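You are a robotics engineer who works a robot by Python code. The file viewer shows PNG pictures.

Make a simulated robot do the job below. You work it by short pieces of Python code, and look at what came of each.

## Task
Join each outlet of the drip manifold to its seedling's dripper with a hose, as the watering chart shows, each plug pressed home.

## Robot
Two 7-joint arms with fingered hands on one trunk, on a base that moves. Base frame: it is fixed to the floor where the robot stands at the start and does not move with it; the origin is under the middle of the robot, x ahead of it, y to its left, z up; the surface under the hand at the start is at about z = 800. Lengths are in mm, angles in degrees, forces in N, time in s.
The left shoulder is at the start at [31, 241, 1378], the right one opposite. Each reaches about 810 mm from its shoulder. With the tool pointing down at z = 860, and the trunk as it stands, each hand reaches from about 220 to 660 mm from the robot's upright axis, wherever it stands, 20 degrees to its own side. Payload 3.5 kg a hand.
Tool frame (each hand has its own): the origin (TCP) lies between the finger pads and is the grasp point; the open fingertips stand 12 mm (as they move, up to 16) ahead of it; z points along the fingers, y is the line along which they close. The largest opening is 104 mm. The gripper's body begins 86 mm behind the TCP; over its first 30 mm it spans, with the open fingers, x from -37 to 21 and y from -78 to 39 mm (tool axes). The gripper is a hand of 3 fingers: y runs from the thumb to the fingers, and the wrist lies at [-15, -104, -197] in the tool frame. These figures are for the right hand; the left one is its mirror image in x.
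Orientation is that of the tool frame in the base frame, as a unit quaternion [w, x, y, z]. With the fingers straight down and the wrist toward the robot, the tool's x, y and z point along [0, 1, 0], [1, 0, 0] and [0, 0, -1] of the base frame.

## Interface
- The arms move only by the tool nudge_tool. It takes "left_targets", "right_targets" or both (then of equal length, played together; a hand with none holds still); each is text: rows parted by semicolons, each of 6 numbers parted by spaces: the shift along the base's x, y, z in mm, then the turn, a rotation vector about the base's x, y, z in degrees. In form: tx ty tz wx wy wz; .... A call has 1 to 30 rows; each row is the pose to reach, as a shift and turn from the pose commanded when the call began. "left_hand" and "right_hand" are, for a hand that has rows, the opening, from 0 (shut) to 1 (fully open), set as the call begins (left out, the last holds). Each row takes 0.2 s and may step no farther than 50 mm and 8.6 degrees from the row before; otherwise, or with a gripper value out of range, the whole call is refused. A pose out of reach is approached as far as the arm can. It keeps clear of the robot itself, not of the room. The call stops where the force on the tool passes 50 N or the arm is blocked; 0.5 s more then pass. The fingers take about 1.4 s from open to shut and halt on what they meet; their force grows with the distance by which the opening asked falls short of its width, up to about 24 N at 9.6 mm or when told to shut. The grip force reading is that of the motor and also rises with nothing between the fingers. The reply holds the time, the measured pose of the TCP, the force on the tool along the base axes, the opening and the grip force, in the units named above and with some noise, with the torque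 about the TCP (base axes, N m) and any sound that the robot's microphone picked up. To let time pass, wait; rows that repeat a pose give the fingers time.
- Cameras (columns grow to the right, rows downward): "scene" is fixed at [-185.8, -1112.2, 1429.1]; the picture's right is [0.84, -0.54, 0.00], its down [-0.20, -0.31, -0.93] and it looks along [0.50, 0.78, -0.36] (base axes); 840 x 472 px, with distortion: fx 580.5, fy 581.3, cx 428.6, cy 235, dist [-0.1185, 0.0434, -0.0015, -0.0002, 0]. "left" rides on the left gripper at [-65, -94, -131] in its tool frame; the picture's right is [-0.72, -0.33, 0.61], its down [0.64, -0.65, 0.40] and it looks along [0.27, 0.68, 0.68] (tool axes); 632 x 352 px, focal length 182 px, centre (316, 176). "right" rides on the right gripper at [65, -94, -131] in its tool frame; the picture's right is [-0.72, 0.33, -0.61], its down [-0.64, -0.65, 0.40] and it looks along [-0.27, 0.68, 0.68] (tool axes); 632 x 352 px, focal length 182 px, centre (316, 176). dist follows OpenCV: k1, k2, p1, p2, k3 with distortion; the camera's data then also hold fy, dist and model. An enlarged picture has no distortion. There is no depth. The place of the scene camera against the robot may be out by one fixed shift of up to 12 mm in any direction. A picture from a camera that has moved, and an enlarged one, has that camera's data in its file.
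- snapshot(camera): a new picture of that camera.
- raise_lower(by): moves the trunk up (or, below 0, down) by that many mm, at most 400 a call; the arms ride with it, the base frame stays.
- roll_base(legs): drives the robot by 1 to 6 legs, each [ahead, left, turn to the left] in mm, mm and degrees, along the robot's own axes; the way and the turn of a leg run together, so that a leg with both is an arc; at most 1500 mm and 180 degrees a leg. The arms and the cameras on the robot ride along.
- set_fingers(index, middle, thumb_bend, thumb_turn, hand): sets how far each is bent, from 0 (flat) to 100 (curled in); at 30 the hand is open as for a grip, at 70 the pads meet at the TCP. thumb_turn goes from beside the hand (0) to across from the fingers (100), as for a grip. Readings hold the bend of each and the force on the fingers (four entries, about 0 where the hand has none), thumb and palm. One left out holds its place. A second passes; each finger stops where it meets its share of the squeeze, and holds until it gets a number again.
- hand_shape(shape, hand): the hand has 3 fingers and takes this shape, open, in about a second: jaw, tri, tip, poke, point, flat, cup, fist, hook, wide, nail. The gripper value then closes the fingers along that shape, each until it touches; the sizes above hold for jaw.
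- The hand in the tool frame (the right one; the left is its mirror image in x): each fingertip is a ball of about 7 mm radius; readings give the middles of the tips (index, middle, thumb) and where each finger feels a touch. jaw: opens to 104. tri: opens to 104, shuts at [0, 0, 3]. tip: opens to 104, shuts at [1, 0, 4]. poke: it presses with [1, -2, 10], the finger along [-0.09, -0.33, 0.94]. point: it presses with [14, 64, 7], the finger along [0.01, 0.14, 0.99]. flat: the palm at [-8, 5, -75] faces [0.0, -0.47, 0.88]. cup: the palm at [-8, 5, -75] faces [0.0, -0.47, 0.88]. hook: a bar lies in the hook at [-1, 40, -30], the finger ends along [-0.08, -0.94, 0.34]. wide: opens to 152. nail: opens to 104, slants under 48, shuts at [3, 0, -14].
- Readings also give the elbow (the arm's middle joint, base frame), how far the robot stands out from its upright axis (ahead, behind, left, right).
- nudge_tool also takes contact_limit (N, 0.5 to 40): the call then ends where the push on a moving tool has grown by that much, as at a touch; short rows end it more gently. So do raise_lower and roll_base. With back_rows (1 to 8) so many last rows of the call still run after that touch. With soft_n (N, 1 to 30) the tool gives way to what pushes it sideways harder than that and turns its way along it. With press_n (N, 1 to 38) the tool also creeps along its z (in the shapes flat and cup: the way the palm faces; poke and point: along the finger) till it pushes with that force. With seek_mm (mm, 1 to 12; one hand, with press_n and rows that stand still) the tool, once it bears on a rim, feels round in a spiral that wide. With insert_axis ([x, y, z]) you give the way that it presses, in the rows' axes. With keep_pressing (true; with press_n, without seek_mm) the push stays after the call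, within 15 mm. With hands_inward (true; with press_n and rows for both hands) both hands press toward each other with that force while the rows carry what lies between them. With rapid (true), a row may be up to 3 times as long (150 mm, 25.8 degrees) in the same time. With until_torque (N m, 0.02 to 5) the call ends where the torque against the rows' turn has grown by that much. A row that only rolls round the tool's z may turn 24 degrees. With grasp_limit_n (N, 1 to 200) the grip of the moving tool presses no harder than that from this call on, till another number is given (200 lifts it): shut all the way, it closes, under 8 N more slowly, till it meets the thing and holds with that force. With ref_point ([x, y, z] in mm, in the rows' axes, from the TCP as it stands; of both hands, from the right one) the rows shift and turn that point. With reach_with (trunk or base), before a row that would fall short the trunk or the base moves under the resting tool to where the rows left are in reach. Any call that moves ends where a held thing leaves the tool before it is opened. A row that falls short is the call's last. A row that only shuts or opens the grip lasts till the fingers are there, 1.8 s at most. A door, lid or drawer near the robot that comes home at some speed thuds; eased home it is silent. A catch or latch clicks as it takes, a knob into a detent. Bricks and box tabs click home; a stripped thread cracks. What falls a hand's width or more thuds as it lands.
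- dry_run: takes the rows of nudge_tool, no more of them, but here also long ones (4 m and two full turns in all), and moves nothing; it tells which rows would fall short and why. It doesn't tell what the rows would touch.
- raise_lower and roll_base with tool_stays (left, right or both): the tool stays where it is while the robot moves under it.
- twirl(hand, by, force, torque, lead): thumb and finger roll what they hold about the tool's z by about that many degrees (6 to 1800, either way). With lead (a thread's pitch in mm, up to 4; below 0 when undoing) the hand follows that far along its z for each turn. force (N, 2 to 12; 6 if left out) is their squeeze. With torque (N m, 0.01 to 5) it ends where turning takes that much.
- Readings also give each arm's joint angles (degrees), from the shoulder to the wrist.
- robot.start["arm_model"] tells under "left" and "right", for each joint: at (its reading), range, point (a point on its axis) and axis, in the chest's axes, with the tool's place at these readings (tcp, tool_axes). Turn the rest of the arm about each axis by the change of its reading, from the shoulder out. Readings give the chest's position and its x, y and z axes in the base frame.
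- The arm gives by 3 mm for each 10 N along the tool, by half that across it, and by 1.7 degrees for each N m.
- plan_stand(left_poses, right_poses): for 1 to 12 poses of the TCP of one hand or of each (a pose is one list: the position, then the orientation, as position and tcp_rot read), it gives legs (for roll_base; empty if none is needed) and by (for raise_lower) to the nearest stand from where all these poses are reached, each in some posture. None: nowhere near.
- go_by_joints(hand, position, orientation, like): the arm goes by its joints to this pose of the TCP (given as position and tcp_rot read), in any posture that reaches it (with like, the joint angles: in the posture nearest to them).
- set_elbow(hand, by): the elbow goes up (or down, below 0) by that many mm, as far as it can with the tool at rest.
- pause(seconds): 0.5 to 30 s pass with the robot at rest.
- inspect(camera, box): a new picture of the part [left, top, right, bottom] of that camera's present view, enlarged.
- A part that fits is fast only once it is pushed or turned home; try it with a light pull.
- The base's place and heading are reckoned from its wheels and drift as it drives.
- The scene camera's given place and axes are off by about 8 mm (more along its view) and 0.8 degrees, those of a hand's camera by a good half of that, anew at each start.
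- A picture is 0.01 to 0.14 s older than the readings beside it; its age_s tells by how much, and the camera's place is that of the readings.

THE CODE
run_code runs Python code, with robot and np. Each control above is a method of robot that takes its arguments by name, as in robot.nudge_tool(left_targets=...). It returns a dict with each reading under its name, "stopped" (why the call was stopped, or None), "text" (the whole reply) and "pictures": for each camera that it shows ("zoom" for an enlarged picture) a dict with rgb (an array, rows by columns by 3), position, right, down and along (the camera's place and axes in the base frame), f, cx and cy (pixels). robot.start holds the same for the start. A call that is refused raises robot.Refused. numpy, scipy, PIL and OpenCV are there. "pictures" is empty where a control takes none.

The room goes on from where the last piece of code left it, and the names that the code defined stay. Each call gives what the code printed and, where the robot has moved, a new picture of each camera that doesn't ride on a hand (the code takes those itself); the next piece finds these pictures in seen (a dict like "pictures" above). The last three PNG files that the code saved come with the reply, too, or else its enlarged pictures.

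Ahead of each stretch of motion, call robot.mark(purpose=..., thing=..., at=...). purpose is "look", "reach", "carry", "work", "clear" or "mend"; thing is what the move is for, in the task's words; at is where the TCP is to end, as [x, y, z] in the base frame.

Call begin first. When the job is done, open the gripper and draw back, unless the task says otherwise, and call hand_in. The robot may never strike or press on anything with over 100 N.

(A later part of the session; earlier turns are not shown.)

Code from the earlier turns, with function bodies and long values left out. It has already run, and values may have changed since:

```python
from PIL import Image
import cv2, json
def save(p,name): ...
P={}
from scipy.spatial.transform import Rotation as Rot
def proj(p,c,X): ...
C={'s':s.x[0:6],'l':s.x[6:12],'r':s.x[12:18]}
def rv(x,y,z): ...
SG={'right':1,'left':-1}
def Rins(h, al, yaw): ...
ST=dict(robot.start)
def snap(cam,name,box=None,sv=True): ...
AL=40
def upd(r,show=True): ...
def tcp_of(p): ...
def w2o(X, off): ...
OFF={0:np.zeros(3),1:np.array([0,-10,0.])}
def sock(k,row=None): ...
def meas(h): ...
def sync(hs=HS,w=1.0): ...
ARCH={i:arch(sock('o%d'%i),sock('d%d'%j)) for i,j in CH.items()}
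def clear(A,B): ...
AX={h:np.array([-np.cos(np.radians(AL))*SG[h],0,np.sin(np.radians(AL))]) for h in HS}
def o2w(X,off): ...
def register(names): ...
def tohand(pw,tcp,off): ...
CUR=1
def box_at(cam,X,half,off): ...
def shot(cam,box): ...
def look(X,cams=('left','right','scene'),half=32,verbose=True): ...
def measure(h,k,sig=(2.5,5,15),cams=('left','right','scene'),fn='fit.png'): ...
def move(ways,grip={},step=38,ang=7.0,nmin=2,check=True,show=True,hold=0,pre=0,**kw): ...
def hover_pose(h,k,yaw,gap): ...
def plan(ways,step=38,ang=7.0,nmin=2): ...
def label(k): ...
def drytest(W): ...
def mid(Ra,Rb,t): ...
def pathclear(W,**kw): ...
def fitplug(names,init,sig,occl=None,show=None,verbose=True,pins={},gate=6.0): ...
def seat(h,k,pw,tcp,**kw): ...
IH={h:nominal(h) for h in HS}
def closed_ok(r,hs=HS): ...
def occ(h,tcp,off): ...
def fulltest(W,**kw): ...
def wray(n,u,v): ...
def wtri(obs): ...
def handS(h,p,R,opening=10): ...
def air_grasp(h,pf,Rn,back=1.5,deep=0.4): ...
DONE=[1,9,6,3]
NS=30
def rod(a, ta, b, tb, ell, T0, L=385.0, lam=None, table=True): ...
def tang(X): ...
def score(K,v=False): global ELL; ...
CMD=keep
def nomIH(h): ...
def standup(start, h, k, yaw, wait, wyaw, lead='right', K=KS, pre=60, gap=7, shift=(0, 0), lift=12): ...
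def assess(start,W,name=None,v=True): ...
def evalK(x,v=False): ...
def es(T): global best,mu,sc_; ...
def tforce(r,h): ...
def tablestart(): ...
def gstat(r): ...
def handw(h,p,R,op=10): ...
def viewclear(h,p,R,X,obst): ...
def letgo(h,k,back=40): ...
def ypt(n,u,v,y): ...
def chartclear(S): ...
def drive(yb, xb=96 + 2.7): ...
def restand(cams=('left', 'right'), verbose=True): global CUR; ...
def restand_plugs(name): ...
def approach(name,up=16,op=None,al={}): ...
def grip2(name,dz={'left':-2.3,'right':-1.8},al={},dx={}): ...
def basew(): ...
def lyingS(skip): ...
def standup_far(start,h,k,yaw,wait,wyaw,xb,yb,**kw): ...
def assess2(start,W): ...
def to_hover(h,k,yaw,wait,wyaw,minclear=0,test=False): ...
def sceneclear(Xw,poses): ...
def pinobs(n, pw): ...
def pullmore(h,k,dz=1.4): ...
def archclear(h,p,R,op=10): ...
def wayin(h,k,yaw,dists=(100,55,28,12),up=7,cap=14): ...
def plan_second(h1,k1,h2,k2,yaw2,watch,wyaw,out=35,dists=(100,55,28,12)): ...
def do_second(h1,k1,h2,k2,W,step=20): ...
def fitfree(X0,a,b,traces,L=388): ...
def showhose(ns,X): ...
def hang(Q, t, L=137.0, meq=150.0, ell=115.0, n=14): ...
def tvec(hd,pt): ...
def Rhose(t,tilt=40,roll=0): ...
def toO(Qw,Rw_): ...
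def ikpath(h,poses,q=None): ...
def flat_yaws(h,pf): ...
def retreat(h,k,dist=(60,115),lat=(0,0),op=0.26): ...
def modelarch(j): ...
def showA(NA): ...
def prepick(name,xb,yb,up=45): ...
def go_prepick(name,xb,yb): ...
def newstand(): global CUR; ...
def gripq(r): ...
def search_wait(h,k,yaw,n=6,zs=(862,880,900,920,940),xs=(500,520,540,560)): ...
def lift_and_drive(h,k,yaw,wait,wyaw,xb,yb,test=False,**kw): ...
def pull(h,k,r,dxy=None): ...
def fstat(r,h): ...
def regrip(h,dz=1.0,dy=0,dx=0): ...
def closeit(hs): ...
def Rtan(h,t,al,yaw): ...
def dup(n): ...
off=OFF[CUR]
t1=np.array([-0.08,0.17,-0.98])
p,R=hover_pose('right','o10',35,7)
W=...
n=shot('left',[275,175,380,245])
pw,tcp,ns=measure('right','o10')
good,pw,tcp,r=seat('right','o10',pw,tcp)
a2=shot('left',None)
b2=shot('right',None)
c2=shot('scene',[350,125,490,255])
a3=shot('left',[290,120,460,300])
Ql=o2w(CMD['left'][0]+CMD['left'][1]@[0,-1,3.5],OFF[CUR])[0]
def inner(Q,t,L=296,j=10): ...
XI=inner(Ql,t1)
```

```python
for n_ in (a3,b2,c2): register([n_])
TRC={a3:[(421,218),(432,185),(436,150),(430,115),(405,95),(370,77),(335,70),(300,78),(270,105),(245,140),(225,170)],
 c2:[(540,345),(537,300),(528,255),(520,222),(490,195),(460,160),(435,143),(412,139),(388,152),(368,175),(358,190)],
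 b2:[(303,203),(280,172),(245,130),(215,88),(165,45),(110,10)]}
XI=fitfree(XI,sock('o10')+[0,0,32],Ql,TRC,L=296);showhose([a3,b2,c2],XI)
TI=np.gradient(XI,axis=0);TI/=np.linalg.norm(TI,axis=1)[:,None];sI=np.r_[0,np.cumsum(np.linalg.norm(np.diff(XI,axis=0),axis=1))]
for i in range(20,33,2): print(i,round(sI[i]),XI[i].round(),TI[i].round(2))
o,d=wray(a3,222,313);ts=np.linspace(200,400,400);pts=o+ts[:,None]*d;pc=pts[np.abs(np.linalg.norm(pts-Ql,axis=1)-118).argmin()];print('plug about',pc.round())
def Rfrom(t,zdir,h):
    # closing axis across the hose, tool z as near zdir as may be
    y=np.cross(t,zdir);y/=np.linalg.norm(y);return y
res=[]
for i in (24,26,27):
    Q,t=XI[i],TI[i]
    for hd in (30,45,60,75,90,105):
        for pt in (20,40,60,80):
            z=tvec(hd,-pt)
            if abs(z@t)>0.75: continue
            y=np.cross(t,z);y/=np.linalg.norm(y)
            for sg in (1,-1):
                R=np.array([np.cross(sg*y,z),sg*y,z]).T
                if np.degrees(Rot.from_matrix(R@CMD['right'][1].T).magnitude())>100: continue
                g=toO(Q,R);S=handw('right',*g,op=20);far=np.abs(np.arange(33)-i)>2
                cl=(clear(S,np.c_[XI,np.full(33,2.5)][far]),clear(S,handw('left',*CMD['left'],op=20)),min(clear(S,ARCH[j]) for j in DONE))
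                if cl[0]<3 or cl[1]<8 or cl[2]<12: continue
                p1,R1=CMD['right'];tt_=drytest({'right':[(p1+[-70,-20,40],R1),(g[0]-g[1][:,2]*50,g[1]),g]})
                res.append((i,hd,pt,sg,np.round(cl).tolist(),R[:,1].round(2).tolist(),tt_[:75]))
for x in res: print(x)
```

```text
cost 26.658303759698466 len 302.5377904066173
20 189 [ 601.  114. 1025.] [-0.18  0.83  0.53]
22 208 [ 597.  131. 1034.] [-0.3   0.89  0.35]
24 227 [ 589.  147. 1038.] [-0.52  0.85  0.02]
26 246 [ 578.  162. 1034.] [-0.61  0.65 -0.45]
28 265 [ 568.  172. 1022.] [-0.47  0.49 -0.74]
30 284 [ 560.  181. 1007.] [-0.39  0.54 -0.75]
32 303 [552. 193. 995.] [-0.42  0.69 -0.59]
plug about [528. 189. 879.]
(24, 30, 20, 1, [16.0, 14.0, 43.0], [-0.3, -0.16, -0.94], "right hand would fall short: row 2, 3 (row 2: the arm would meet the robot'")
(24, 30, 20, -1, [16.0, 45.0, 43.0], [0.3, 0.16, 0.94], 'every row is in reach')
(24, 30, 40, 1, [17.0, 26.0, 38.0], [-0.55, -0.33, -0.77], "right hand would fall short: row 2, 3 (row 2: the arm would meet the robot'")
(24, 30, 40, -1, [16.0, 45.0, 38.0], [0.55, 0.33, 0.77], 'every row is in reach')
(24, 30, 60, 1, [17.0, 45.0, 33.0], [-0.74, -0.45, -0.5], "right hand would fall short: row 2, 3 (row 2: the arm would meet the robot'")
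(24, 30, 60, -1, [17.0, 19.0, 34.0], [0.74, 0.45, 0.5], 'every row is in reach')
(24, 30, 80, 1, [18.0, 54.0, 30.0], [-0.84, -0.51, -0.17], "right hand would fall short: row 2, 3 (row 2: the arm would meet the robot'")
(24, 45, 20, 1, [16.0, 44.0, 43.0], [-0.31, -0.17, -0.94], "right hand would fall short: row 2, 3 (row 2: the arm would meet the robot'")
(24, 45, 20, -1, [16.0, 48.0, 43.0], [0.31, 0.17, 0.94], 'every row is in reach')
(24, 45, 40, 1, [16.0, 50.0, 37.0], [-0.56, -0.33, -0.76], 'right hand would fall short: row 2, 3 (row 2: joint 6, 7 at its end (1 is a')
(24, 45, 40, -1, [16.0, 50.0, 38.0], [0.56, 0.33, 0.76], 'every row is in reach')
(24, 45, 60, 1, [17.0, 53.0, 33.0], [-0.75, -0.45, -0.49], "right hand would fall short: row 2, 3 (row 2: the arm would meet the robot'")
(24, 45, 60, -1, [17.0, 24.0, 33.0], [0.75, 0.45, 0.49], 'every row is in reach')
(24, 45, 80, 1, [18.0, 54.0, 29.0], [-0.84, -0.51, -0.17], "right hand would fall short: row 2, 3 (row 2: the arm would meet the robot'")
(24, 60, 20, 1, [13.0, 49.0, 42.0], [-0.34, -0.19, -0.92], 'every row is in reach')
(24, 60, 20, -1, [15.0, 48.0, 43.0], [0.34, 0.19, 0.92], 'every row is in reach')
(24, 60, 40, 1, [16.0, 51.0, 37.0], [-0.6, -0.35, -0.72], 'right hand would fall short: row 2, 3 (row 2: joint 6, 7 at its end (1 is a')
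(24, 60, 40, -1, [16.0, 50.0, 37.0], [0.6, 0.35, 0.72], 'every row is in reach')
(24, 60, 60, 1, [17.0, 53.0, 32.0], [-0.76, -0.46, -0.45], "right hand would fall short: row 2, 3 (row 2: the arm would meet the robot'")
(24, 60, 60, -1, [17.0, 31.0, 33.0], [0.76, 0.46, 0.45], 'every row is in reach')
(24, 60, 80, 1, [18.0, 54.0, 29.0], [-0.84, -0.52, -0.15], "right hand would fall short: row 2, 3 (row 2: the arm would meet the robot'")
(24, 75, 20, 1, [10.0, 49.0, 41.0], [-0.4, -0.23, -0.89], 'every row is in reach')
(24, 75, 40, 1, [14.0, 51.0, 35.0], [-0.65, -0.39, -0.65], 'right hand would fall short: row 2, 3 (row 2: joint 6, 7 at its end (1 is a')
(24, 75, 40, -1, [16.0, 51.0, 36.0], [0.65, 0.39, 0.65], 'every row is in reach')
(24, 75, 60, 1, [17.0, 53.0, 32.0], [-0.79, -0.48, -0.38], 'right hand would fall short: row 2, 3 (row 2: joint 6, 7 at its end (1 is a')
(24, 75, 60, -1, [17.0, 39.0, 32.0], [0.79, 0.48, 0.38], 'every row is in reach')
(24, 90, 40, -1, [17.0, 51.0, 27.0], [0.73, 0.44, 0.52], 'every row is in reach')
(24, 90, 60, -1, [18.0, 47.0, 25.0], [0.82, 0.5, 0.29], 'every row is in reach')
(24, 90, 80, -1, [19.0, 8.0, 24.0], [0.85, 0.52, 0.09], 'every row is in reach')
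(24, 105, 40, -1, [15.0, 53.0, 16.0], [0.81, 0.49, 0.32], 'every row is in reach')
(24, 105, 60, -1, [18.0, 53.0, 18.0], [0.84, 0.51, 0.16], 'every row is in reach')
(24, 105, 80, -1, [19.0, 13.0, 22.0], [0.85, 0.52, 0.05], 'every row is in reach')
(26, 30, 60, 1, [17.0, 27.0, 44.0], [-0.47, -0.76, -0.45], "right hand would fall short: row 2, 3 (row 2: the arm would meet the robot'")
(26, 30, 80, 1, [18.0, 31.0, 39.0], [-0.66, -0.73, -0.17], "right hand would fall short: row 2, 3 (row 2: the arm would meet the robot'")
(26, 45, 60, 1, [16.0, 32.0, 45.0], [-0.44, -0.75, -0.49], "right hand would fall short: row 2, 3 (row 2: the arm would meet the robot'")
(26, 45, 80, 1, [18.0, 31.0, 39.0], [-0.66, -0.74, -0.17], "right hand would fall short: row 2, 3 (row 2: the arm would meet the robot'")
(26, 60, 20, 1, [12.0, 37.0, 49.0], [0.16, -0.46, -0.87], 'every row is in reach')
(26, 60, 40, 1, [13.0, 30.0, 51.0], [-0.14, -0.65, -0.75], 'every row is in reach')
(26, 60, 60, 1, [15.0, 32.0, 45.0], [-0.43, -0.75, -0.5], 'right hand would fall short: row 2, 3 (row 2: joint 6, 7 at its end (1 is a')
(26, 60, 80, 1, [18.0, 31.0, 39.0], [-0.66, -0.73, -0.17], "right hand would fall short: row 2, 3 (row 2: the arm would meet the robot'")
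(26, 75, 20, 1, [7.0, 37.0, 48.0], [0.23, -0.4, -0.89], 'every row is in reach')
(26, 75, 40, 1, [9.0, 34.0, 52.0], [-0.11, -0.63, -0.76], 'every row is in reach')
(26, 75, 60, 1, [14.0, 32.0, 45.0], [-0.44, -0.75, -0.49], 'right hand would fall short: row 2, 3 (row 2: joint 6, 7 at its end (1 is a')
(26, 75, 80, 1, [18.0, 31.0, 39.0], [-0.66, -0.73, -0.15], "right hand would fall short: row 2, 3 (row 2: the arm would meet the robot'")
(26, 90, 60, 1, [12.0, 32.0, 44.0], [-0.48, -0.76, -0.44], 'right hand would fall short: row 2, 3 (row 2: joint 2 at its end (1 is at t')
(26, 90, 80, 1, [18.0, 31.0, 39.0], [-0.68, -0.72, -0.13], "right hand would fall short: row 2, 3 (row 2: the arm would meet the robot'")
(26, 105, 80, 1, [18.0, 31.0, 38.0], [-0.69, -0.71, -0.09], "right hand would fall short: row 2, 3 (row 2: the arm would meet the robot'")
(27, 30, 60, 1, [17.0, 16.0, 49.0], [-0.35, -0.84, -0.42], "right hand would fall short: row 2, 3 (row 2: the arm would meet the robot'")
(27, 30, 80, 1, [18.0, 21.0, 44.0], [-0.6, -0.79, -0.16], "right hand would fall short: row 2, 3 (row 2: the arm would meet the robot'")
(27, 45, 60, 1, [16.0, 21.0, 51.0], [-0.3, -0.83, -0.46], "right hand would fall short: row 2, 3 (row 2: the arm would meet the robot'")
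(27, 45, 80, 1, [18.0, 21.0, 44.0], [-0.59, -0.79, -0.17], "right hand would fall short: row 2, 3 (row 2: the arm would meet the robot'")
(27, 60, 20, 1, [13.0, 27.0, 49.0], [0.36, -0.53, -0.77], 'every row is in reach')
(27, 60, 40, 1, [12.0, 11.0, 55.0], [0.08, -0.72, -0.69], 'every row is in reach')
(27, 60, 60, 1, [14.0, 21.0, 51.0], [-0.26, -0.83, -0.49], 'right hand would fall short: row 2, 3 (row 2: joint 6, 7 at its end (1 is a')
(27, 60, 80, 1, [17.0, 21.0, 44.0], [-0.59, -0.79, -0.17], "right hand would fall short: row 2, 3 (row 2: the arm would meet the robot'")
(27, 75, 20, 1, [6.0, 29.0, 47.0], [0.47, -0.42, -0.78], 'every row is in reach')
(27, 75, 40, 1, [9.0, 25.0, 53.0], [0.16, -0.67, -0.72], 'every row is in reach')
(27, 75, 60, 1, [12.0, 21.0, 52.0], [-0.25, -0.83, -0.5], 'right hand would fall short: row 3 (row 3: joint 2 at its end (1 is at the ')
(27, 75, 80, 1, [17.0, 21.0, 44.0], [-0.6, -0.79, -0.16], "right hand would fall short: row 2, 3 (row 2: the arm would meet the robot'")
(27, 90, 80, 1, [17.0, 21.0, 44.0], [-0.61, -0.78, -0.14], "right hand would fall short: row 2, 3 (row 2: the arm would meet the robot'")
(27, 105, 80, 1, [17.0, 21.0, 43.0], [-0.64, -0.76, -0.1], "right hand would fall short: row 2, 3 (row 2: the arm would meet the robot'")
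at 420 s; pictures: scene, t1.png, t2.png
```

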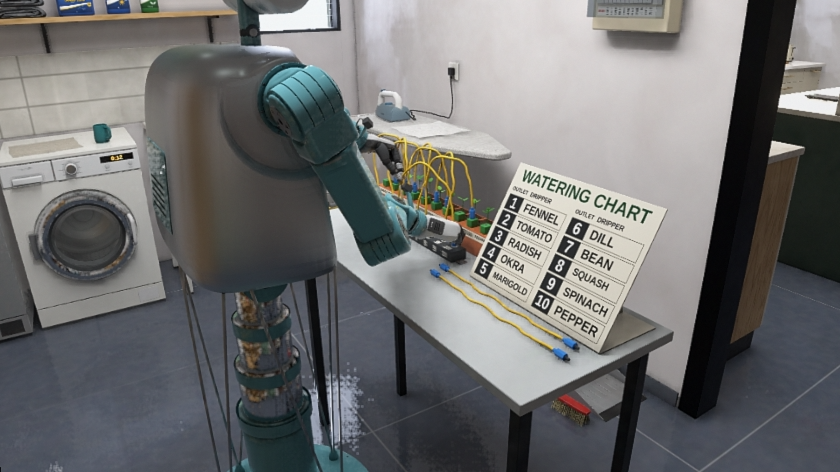

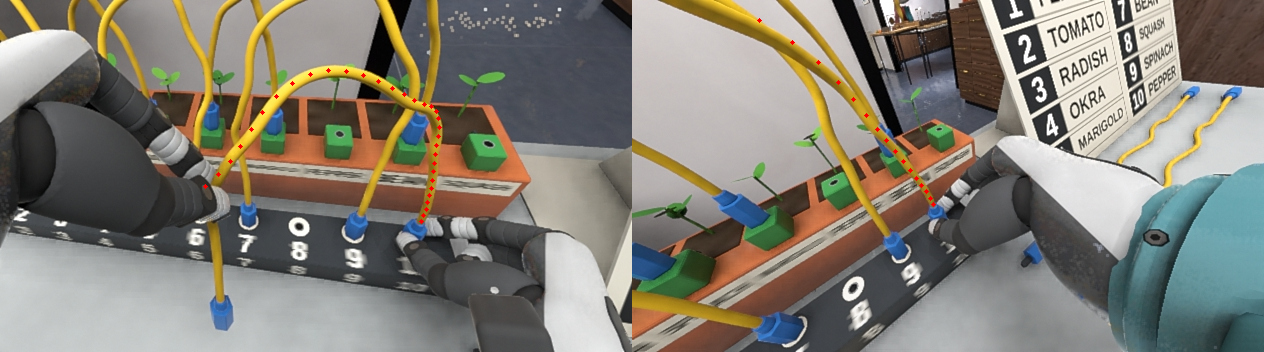

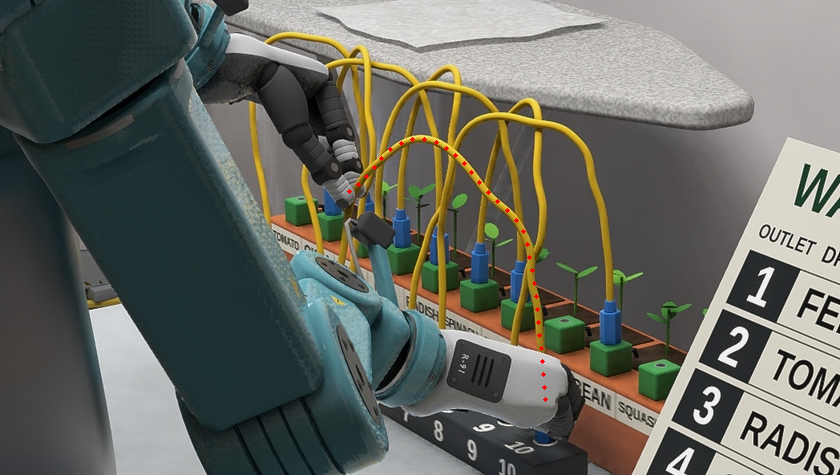

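```python
def Rz_t(t,hd,pt,sg=1):
    z=tvec(hd,-pt);y=sg*np.cross(t,z);y/=np.linalg.norm(y);return np.array([np.cross(y,z),y,z]).T
i0=26;Q0,t0=XI[i0],TI[i0];g=toO(Q0,Rz_t(t0,60,28));lat=g[1][:,2]-t0*(g[1][:,2]@t0);lat/=np.linalg.norm(lat)
p1,R1=CMD['right'];y=IH['right'][0][1]+0.5;b=(p1-R1[:,2]*40+R1[:,1]*y,R1)
W={'right':[(w2o([555,30,925],off)[0],mid(R1,g[1],0.2)),(g[0]-lat*55+[0,-25,-25],mid(R1,g[1],0.8)),(g[0]-lat*26,g[1])]}
W2={'right':[b]+W['right'],'left':[CMD['left']]*4};o=pathclear(W2);t=fulltest(W2,step=26);print(t)
HI=np.c_[XI,np.full(33,2.5)];print([round(clear(handw('right',*q,op=26),HI)) for q in plan(W2,20,7)['right']])
X,th=hang(Q0,t0,L=396-246,meq=170);print(X[-2].round(),th)
for yw in (20,33,50,70):
    gl=air_grasp('left',(X[-2],np.array([[1,0,0],[0,1,0],(X[-1]-X[-2])/23]).T),Rins('left',AL,yw));print(yw,round(clear(handS('left',*gl,26),handS('right',*g))),drytest({'left':[gl],'right':[g]})[:80])
```

```text
clearance {'right': (np.float64(23.6), 9, [616.0, 26.0, 849.0]), 'left': (np.float64(58.6), 7, [553.0, 183.0, 997.0]), 'hands': 35}
every row is in reach
[14, 15, 26, 33, 43, 52, 57, 61, 64, 65, 61, 57, 54, 45, 32, 24, 21]
[522. 221. 889.] -72.64401974651265
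20 42 every row is in reach
33 61 every row is in reach
50 85 every row is in reach
70 102 every row is in reach
at 420 s; pictures: scene
```

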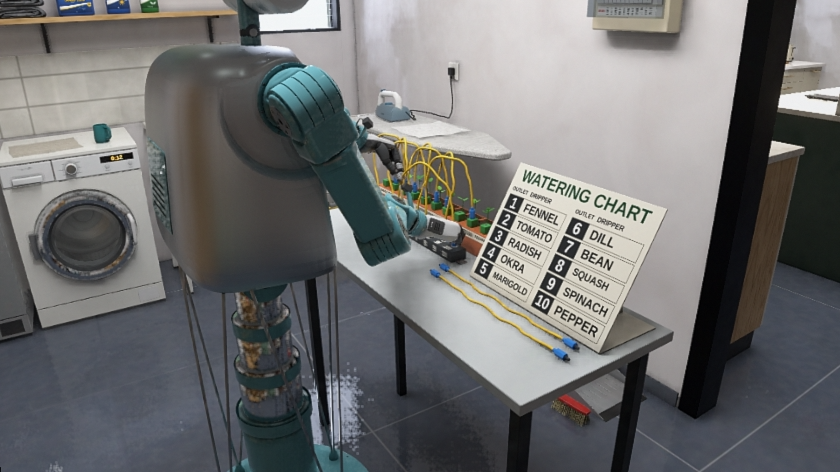

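```python
letgo('right','o10')
robot.mark(purpose='mend',thing='hold the hose so the left can take its free plug',at=g[0].round().tolist())
r=move(W,step=26,show=False);gstat(r);print(r['right_joint angles']);sync(w=0.5)
ns=[shot('left',box_at('left',Q0,70,OFF[CUR])),shot('right',box_at('right',Q0,70,OFF[CUR])),shot('scene',[370,125,470,215])]
for n_ in ns: register([n_])
showhose(ns,XI)
```

```text
[('l', [553.9, 182.0, 997.1], 0.0, 0.0, None, [-0.6, 1.1, 0.4]), ('r', [558.3, 133.4, 1045.0], 0.0, 0.0, None, [0.9, -0.4, 0.2])]
[44.8, -11.3, -48.4, 95.6, 15.7, -102.0, 167.8]
at 426 s; pictures: scene, t1.png, t2.png
```

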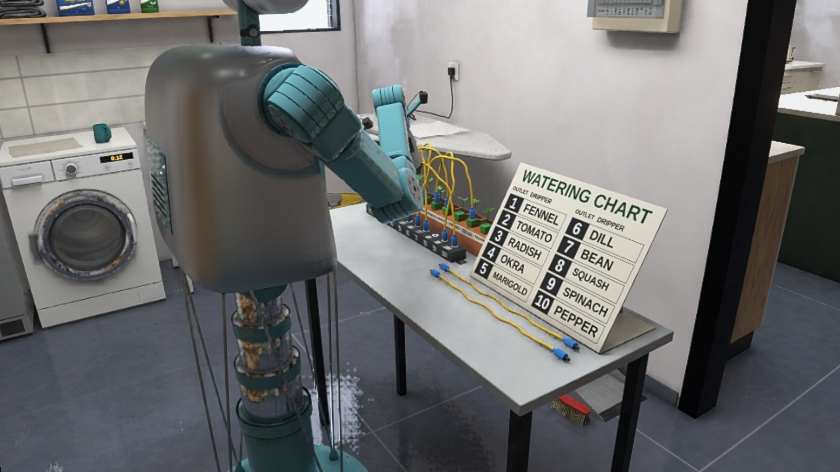

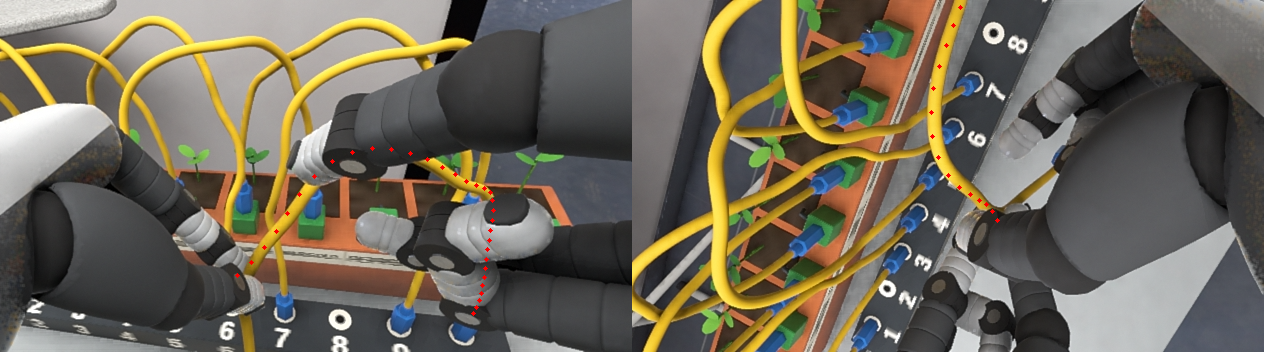

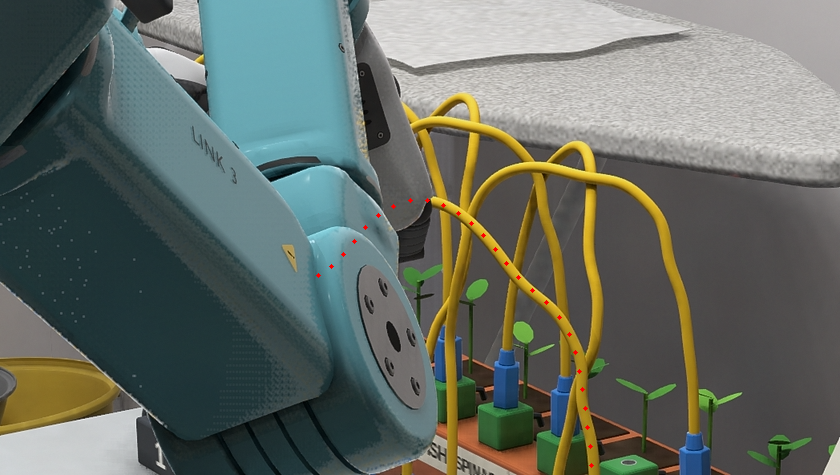

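```python
e=0.5*(meas('right')[0]+np.array(ST['right_position']))-CMD['right'][0]
r=move({'right':[(g[0]-0.6*e+lat*0.5,g[1])]},step=12,show=False)
def pinchline(h,fn='z1.png'):
    n=shot(h,[275,175,380,245] if h=='left' else [252,175,357,245]);im=np.asarray(P[n]['rgb']).astype(np.uint8).copy();tp,Rt=tcp_of(P[n])
    for y in (-6,-3,0,3,6):
        uv=proj(P[n],C[h[0]],tp+Rt@np.array([0,y,3.0]))[0];cv2.circle(im,(int(uv[0]),int(uv[1])),4 if y==0 else 2,(255,0,0),-1)
    Image.fromarray(im).save(fn)
pinchline('right');n=shot('left',box_at('left',Q0,40,OFF[CUR]));save(P[n],'z2.png')
```

```text
at 427 s; pictures: scene, z1.png, z2.png
```

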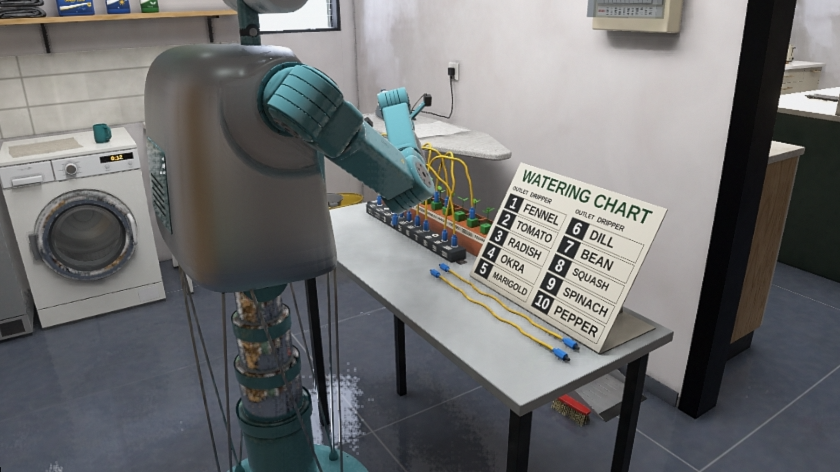

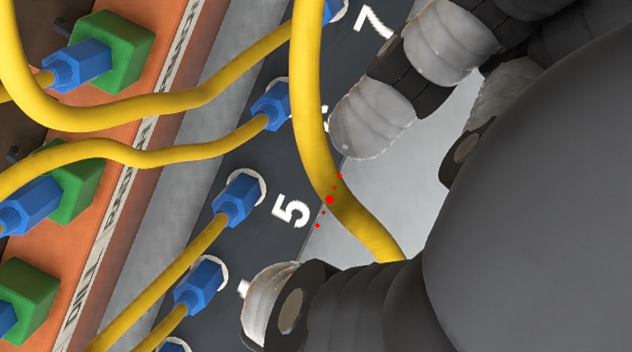

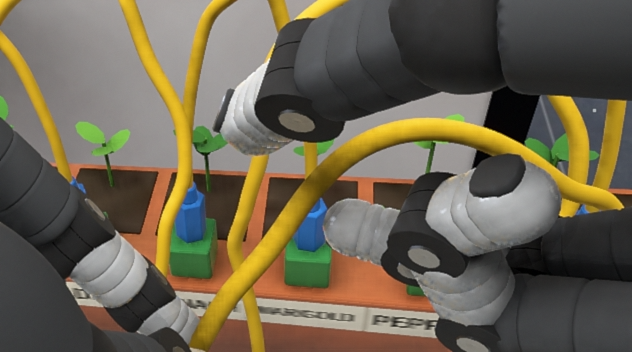

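```python
r=upd(robot.nudge_tool(right_targets='; '.join(['0 0 0 0 0 0']*4),right_hand=0,grasp_limit_n=200),False);print(r['right_fingertips'],r['right_gripper_force'])
pinchline('right');n=shot('left',box_at('left',Q0,40,OFF[CUR]));save(P[n],'z2.png')
```

```text
[[0.6, 4.3, 3.9], [-8.2, -3.7, -53.6], [0.7, -6.8, 4.6]] 23.9
at 429 s; pictures: scene, z1.png, z2.png
```

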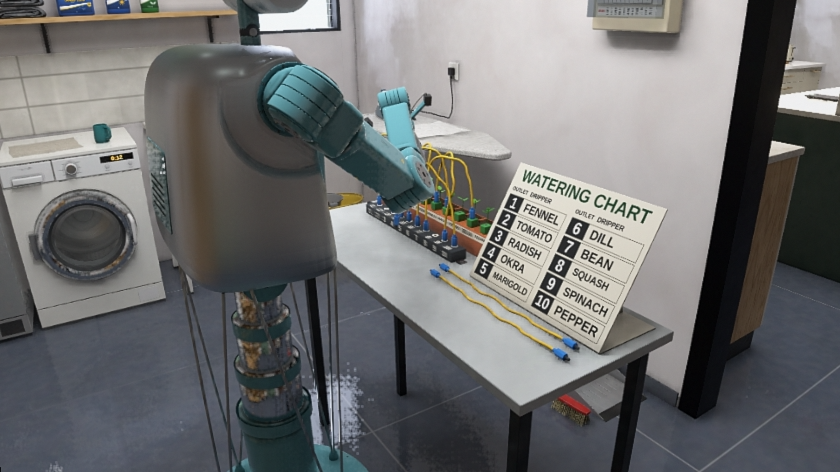

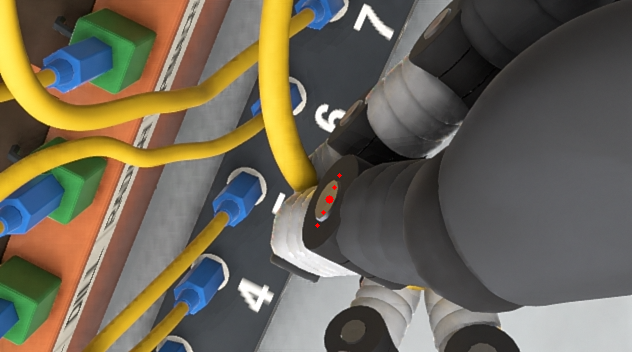

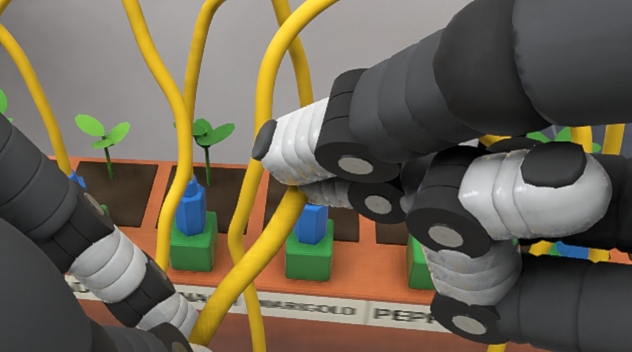

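```python
c=CMD['left'];Rw=rv(0,0,off[2])@Rins('left',AL,45);d=np.array([-0.5,0.866,0])
W={'left':[(c[0]+d*22+[0,0,8],c[1]),(c[0]+d*62+[-8,0,-5],mid(c[1],Rw,0.2)),(w2o([492,268,930],off)[0],mid(c[1],Rw,0.8)),(w2o([485,262,892],off)[0],Rw)]}
o=pathclear({**W,'right':[CMD['right']]*4});t=fulltest(W,step=22);print(t);assert 'short' not in t and o['hands']>15
robot.mark(purpose='mend',thing='take the hanging plug by its flats',at=[520,212,892])
r=move(W,grip={'left':0.26},pre=3,step=22,show=False);gstat(r);print(r['left_joint angles']);sync(w=0.5)
a2=shot('left',None);b2=shot('right',None);c2=shot('scene',[340,150,470,270])
for n_,f in ((a2,'l.png'),(b2,'r.png'),(c2,'s.png')): save(P[n_],f)
```

```text
clearance {'left': (np.float64(60.8), 7, [552.0, 185.0, 998.0]), 'right': (np.float64(50.7), 7, [577.0, 147.0, 1034.0]), 'hands': 33}
every row is in reach
  [('l', [485.7, 252.4, 893.4], 0.0, 0.1, None, [1.1, 1.1, 0.5]), ('r', [578.3, 148.1, 1034.5], 0.1, 0.0, None, [-0.4, 0.5, 0.4])]
[-14.6, 49.9, -25.2, 123.9, -22.5, -42.6, 131.4]
at 433 s; pictures: scene, l.png, r.png, s.png
```

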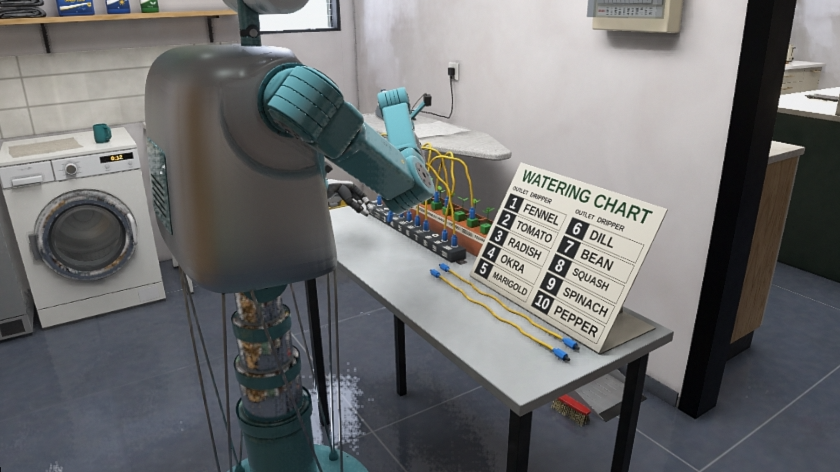

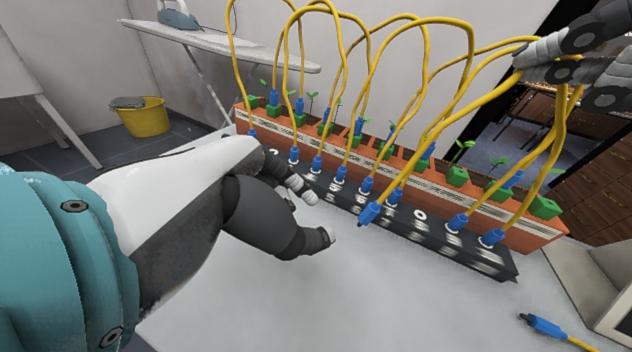

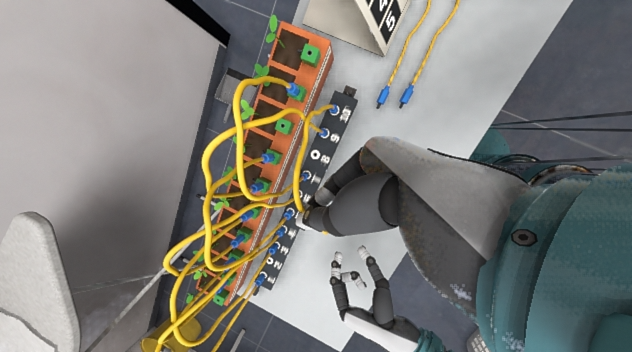

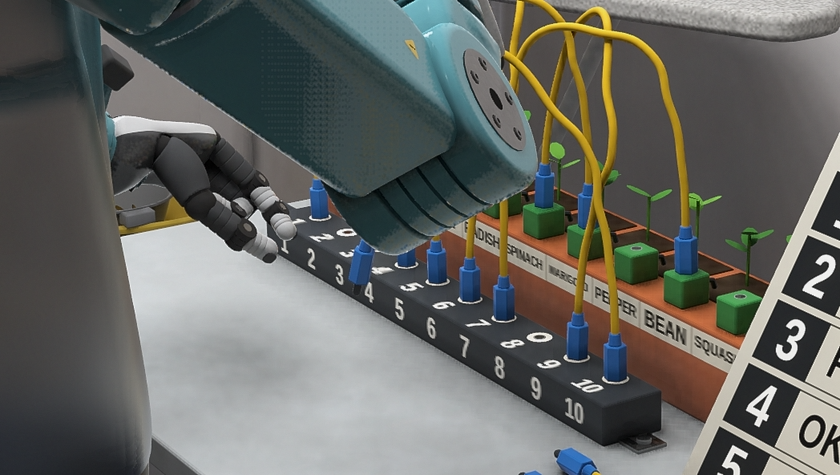

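```python
for n_ in (a2,c2): register([n_])
cen,e=wtri([(a2,371,213),(c2,361,267)]);tp,e2=wtri([(a2,361,225),(c2,356,292)]);print(cen,e,tp,e2)
ax=(tp-cen)/np.linalg.norm(tp-cen);xx=np.array([1,0,0.]);xx-=ax*(xx@ax);xx/=np.linalg.norm(xx)
ns_=look(cen,('left','scene'),half=40)
pf=fitplug(ns_,(cen,np.array([xx,np.cross(ax,xx),ax]).T),(5,10,30),None,show=['fit.png',cen],gate=5)
print(pf[0].round(1),pf[1].round(2),flat_yaws('left',pf))
```

```text
[527.88181692 214.22901257 880.20660997] [np.float64(1.8), np.float64(1.8)] [524.45339321 217.97253148 860.2245953 ] [np.float64(0.7), np.float64(0.7)]
 reg left [-0.0, 0.0, -0.0, -0.0, 0.0, 0.0] 3 0.38
 reg scene [0.0, 0.0, -0.0, -0.0, 0.0, 0.0] 1 0.0
 fit d [ 0.   2.3 -0.6  0.8  1.6 11.6] sd [0.1 0.1 0.1 0.4 0.6 1.2] cost 10.7 [('l1237', 90), ('s1243', 90)]
[527.9 216.6 879.6] [[ 0.97 -0.2  -0.14]
 [-0.17 -0.97  0.19]
 [-0.17 -0.16 -0.97]] [12, 72]
at 433 s; pictures: fit.png
```

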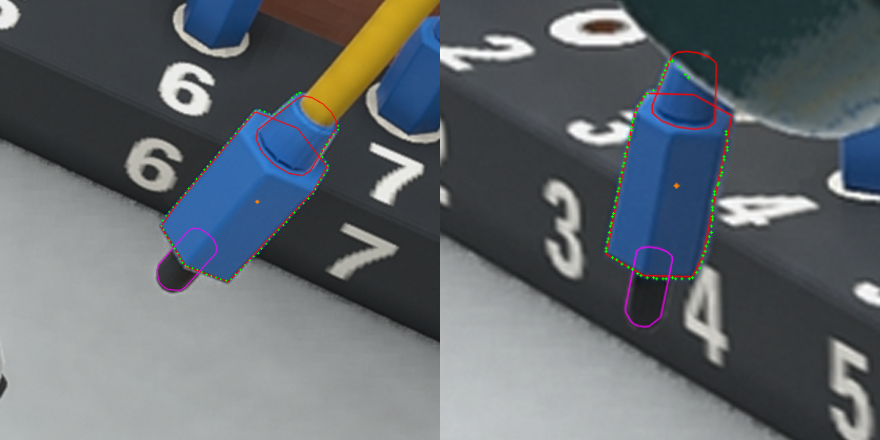

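```python
g=air_grasp('left',pf,Rins('left',AL,12),back=2.0,deep=0.6);c=CMD['left']
axo=rv(0,0,off[2])@pf[1][:,2];lat=g[1][:,2]-axo*(g[1][:,2]@axo);lat/=np.linalg.norm(lat)
W={'left':[(g[0]-lat*36+[0,6,0],mid(c[1],g[1],0.85)),(g[0]-lat*18,g[1]),g]}
o=pathclear({**W,'right':[CMD['right']]*3});t=fulltest(W,step=13,ang=6);print(t);assert 'short' not in t and o['hands']>15
r=move(W,step=13,ang=6,show=False);gstat(r)
def between(h,pf,cams):
    ns_=look(pf[0],cams,half=36,verbose=False);pf2=fitplug(ns_,pf,(3,5,10),occ(h,meas(h),OFF[CUR]),show=['fit.png',pf[0]],gate=5)
    ih=tohand(pf2,meas(h),OFF[CUR]);T=np.array(ST[h+'_fingertips']);print(ih[0].round(1),ih[1].round(2),T)
    dd=ih[0]-(T[0]+T[2])/2;print('along %.1f outward %.1f y %.1f'%(dd@AX[h],dd@np.array([0.643*SG[h],0,0.766]),dd[1]));return pf2
pf2=between('left',pf,('left','scene'))
```

```text
clearance {'left': (np.float64(80.5), 6, [529.0, 205.0, 884.0]), 'right': (np.float64(50.8), 7, [577.0, 147.0, 1034.0]), 'hands': 37}
every row is in reach
  [('l', [529.9, 204.4, 884.1], 0.0, 0.0, None, [0.9, -0.7, -0.2]), ('r', [578.4, 148.2, 1034.5], 0.0, 0.0, None, [0.1, -0.2, -0.9])]
 fit d [ 0.3 -0.7 -0.2 -2.1 -1.  -1.8] sd [0.5 0.6 0.3 2.9 1.8 1.6] cost 15.3 [('l1244', 90), ('s1250', 41)]
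[ 2.6 -1.   2.2] [[-0.63 -0.05  0.78]
 [ 0.03 -1.   -0.04]
 [ 0.78 -0.    0.63]] [[  0.5  20.4   3.9]
 [  8.5  -3.7 -47.9]
 [ -0.3 -22.6   3.5]]
along 1.0 outward -2.8 y 0.1
at 435 s; pictures: scene, fit.png
```

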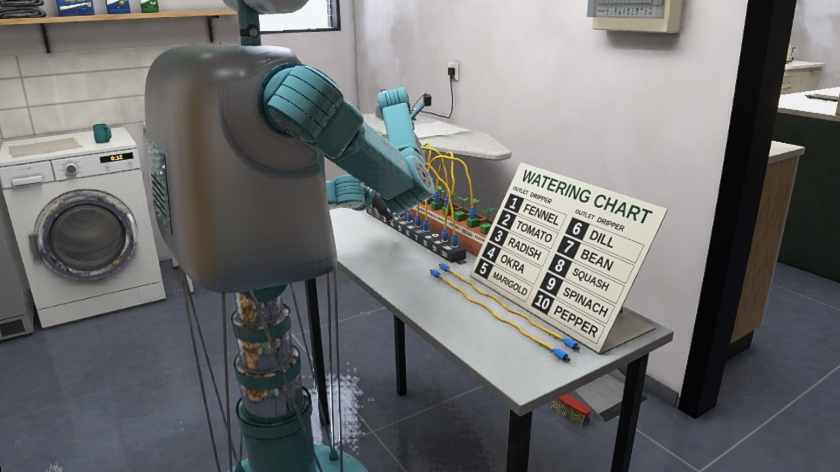

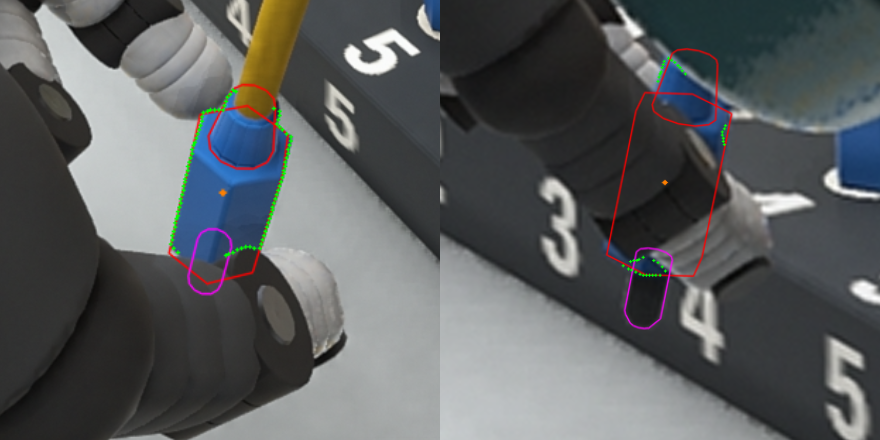

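```python
p,R=CMD['left'];r=move({'left':[(p-lat*2.2-axo*0.8,R)]},show=False)
pf2=between('left',pf2,('left','scene'))
r=upd(robot.nudge_tool(left_targets='; '.join(['0 0 0 0 0 0']*5),left_hand=0,grasp_limit_n=200),False);closed_ok(r,['left']);gstat(r)
pf2=between('left',pf2,('left','scene'));IH['left']=tohand(pf2,meas('left'),OFF[CUR])
```

```text
fit d [-0.6 -1.4  2.1  3.2  2.   1.4] sd [0.3 0.5 0.5 1.4 0.9 1.9] cost 7.9 [('l1251', 90), ('s1257', 29)]
[-0.5 -1.9  1.1] [[-0.65  0.01  0.76]
 [ 0.01 -1.    0.02]
 [ 0.76  0.02  0.65]] [[  0.5  20.4   3.9]
 [  8.5  -3.7 -47.9]
 [ -0.3 -22.6   3.5]]
along -2.1 outward -1.6 y -0.8
 grip [('left', 9.9, 9.3, 9.5, [-0.4, 10.8, 4.3], [0.6, -14.0, 3.5])]
  [('l', [527.6, 204.2, 883.1], 9.3, 9.5, [[-2.2, 5.6, 5.1], None, [-0.5, -9.2, 4.2]], [-0.1, -0.4, 0.7]), ('r', [578.4, 148.2, 1034.5], 0.0, 0.0, None, [-0.2, 0.0, -0.1])]
 fit d [ 1.2 -0.2 -1.8 -3.2 -2.4  0.9] sd [0.4 0.6 0.3 2.1 1.3 1.6] cost 19.0 [('l1258', 90), ('s1264', 54)]
[-0.3 -2.2  3.3] [[-0.62 -0.02  0.78]
 [-0.01 -1.   -0.04]
 [ 0.78 -0.03  0.62]] [[ -0.4  10.8   4.3]
 [  7.7  -3.8 -56.4]
 [  0.6 -14.    3.5]]
along -0.7 outward -0.2 y -0.6
at 438 s; pictures: scene, fit.png
```

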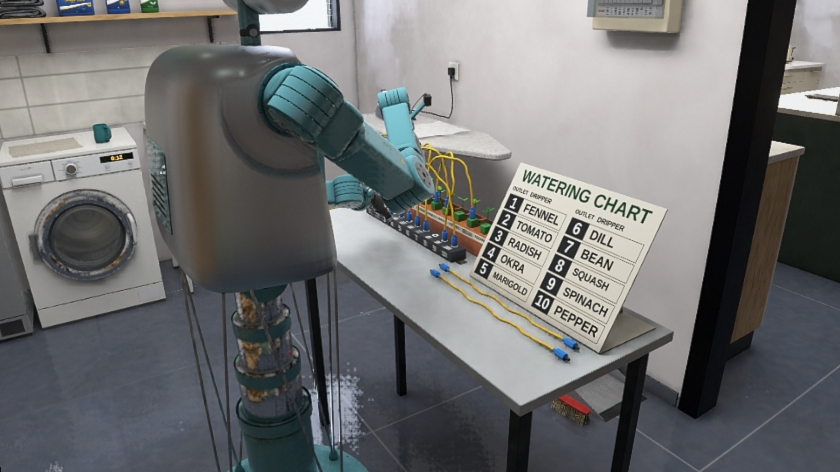

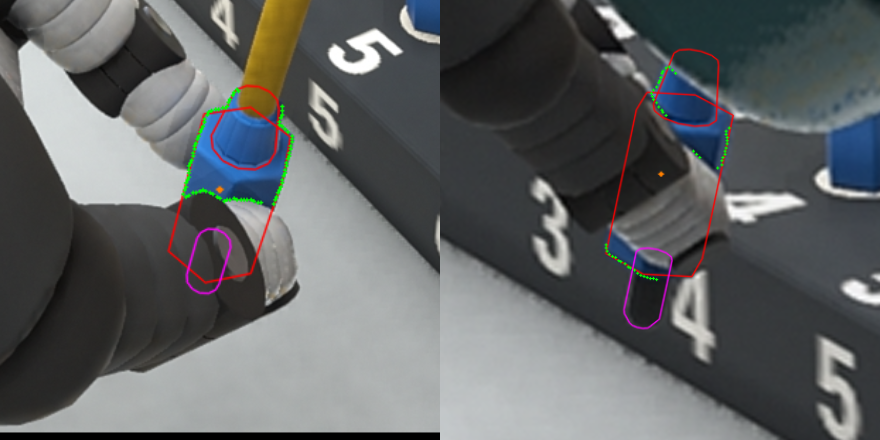

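```python
IH['left']=(np.array([0.2,-1.8,3.3]),nomIH('left')[1])
for yaw in (25,30,35,40):
    p,R=hover_pose('left','d8',yaw,7);print(yaw,{j:[round(clear(handw('left',p+[0,0,u],R),ARCH[j])) for u in (0,-17)] for j in (5,7,9)})
w2=wayin('left','d8',33,dists=(105,60,32,14));p,R=w2[-1]
AR=[np.c_[w2o(ARCH[j][:,:3],off),ARCH[j][:,3]] for j in (9,7)]+[np.c_[w2o(np.array([sock('o10')+[0,0,z] for z in range(0,200,8)]),off),np.full(25,4)]]
Xd=w2o(sock('d8')+[0,0,9],off)[0]
for wp,wy in (((540,-10,885),55),((540,20,880),55),((520,30,875),50),((545,-30,885),60),((555,-20,870),70),((520,50,865),55),((545,-40,885),45)):
    Rw=rv(0,0,off[2])@Rins('right',AL,wy);q=w2o(wp,off)[0];S=handS('right',q,Rw,26)
    print(wp,wy,viewclear('right',q,Rw,Xd,[handS('left',p,R)]+AR),'hands',round(min(clear(S,handS('left',*x)) for x in w2)),'chart',round(chartclear(handw('right',q,Rw,26))),sceneclear(sock('d8')+[0,0,9],{'right':(q,Rw),'left':(p,R)}))
```

```text
25 {5: [11, 6], 7: [8, 8], 9: [-3, -6]}
30 {5: [7, 2], 7: [2, 2], 9: [1, -2]}
35 {5: [4, -1], 7: [-2, -1], 9: [6, 2]}
40 {5: [0, -5], 7: [-4, -3], 9: [10, 7]}
  s 105 lat 0 clr 16;  s 60 lat 20 clr 14;  s 32 lat 14 clr 8;  s 14 lat 8 clr 2;
(540, -10, 885) 55 (31, 301, [11, 1, 46, 29]) hands 68 chart 65 {'right': 24, 'left': 8}
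(540, 20, 880) 55 (28, 289, [11, 2, 49, 37]) hands 42 chart 78 {'right': 35, 'left': 8}
(520, 30, 875) 50 (29, 300, [13, 6, 52, 44]) hands 34 chart 98 {'right': 62, 'left': 8}
(545, -30, 885) 60 (32, 309, [11, 6, 43, 21]) hands 95 chart 53 {'right': 19, 'left': 8}
(555, -20, 870) 70 (29, 298, [11, 9, 42, 17]) hands 105 chart 34 {'right': 25, 'left': 8}
(520, 50, 865) 55 (26, 295, [14, 8, 53, 46]) hands 30 chart 106 {'right': 69, 'left': 8}
(545, -40, 885) 45 (41, 298, [10, 2, 45, 25]) hands 77 chart 55 {'right': 25, 'left': 8}
at 438 s; pictures: none, as the robot has not moved
```

```python
w2=wayin('left','d8',32,dists=(105,60,32,14));d=-w2[-1][1][:,2]*[1,1,0];d/=np.linalg.norm(d);nn=np.cross([0,0,1.],d)
w2[0]=(w2[-1][0]+d*105+nn*16+[0,0,2],w2[0][1])
cr=CMD['right'];cl_=CMD['left'];Rw=rv(0,0,off[2])@Rins('right',AL,63);q=w2o((535,0,875),off)[0]
out=(cr[0]-cr[1][:,2]*45,cr[1])
W={'right':[(w2o([535,45,985],off)[0],mid(cr[1],Rw,0.45)),(q+[0,0,25],Rw),(q,Rw),(q,Rw),(q,Rw),(q,Rw)],'left':[(cl_[0]+[8,-8,12],mid(cl_[1],w2[0][1],0.4))]+w2}
W2={'right':[out]+W['right'],'left':[cl_]+W['left']};o=pathclear(W2);t=fulltest(W2,step=22);print(t,[w[0].round().tolist() for w in W['left']])
print(len(plan(W,22,7)['left']),min(chartclear(handw('right',*x,op=26)) for x in plan(W2,12,3)['right']))
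assert 'short' not in t and o['hands']>20
robot.mark(purpose='clear',thing='the hose of outlet 10',at=q.round().tolist())
r=move({'right':[out]},grip={'right':0.25},pre=3,step=20,show=False);gstat(r)
_=snap('scene','s',[340,120,500,270])
```

```text
s 105 lat 0 clr 18;  s 60 lat 20 clr 16;  s 32 lat 12 clr 8;  s 14 lat 8 clr 3;
 clearance {'right': (np.float64(53.2), 7, [576.0, 145.0, 1036.0]), 'left': (np.float64(-0.1), 7, [680.0, 93.0, 927.0]), 'hands': 39}
every row is in reach [[535.0, 197.0, 897.0], [586.0, 137.0, 927.0], [621.0, 109.0, 932.0], [649.0, 101.0, 932.0], [666.0, 94.0, 932.0], [682.0, 93.0, 925.0]]
20 64.43122717199091
  [('l', [527.6, 204.4, 883.1], 9.1, 9.4, [[-2.0, 6.0, 5.2], None, [-0.3, -9.2, 4.2]], [0.9, 0.5, -0.1]), ('r', [557.9, 112.0, 1055.1], 0.0, 0.0, None, [-0.1, 0.3, 0.6])]
at 441 s; pictures: scene, s.png
```

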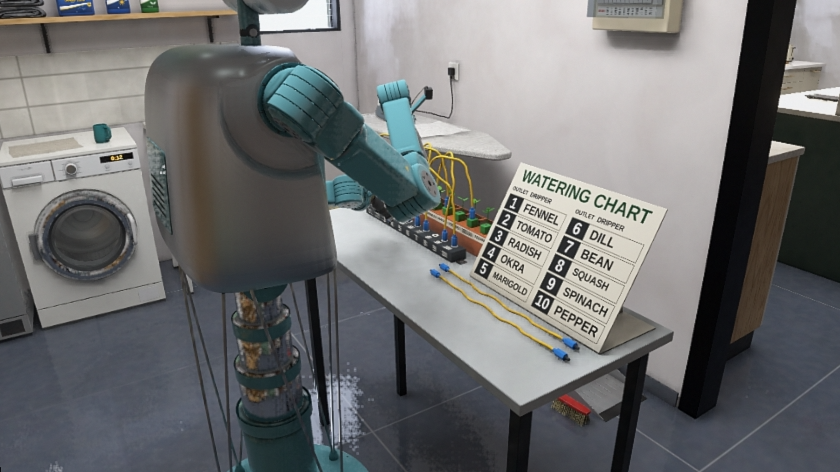

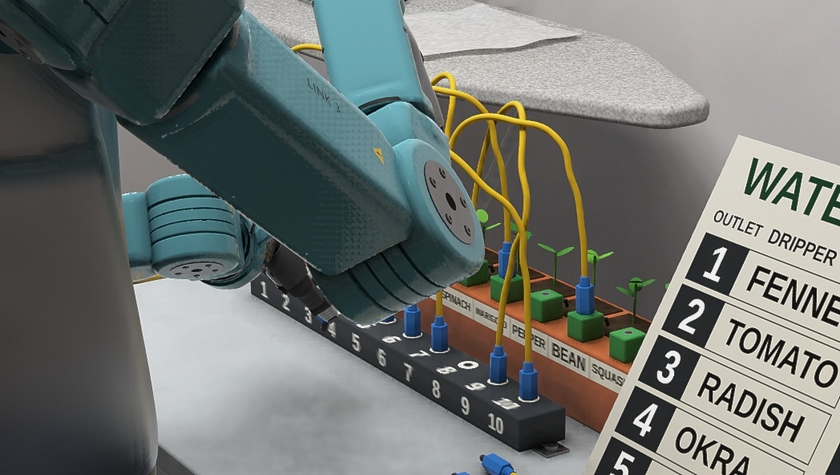

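```python
robot.mark(purpose='carry',thing='hose plug to '+label('d8'),at=W['left'][-1][0].round().tolist())
r=move(W,step=19,show=False);gstat(r);sync(w=0.5)
pw,tcp,ns=measure('left','d8');dx=pinobs(ns[-1],pw)
_=snap('scene','s',[370,120,520,260]);_=snap('right','r')
```

```text
[('l', [681.3, 92.8, 925.3], 9.6, 9.5, [[-1.6, 6.4, 5.4], None, [-2.0, -7.8, 3.2]], [-0.2, 0.2, -1.3]), ('r', [533.7, -12.3, 875.1], 0.0, 0.0, None, [-0.9, 0.2, -1.1])]
 reg left [0.1, -0.1, 0.1, 0.0, 0.0, -0.0] 1 0.03
 reg right [-0.9, 0.0, 0.3, 0.0, -0.1, -0.1] 5 0.15
 reg scene [0.0, 0.1, -0.0, -0.0, 0.0, 0.0] 1 0.0
 fit d [  2.   -1.6   0.4  -1.3  -2.  -22.3] sd [0.3 0.2 0.2 0.9 1.1 1.4] cost 14.1 [('l1265', 90), ('r1271', 75), ('s1277', 90)]
 tip-socket [ 2.05 -1.7   5.89] axis tilt [ 0.7 -2.4]
 in hand [-1.8 -2.1  5. ] [ 0.747 -0.03   0.664] tcp [681.9  94.1 923.5] cmd [682.   93.6 924.3]
 pin offset 4.35 mm, contrast 151/207
at 445 s; pictures: scene, fit.png, s.png, r.png
```

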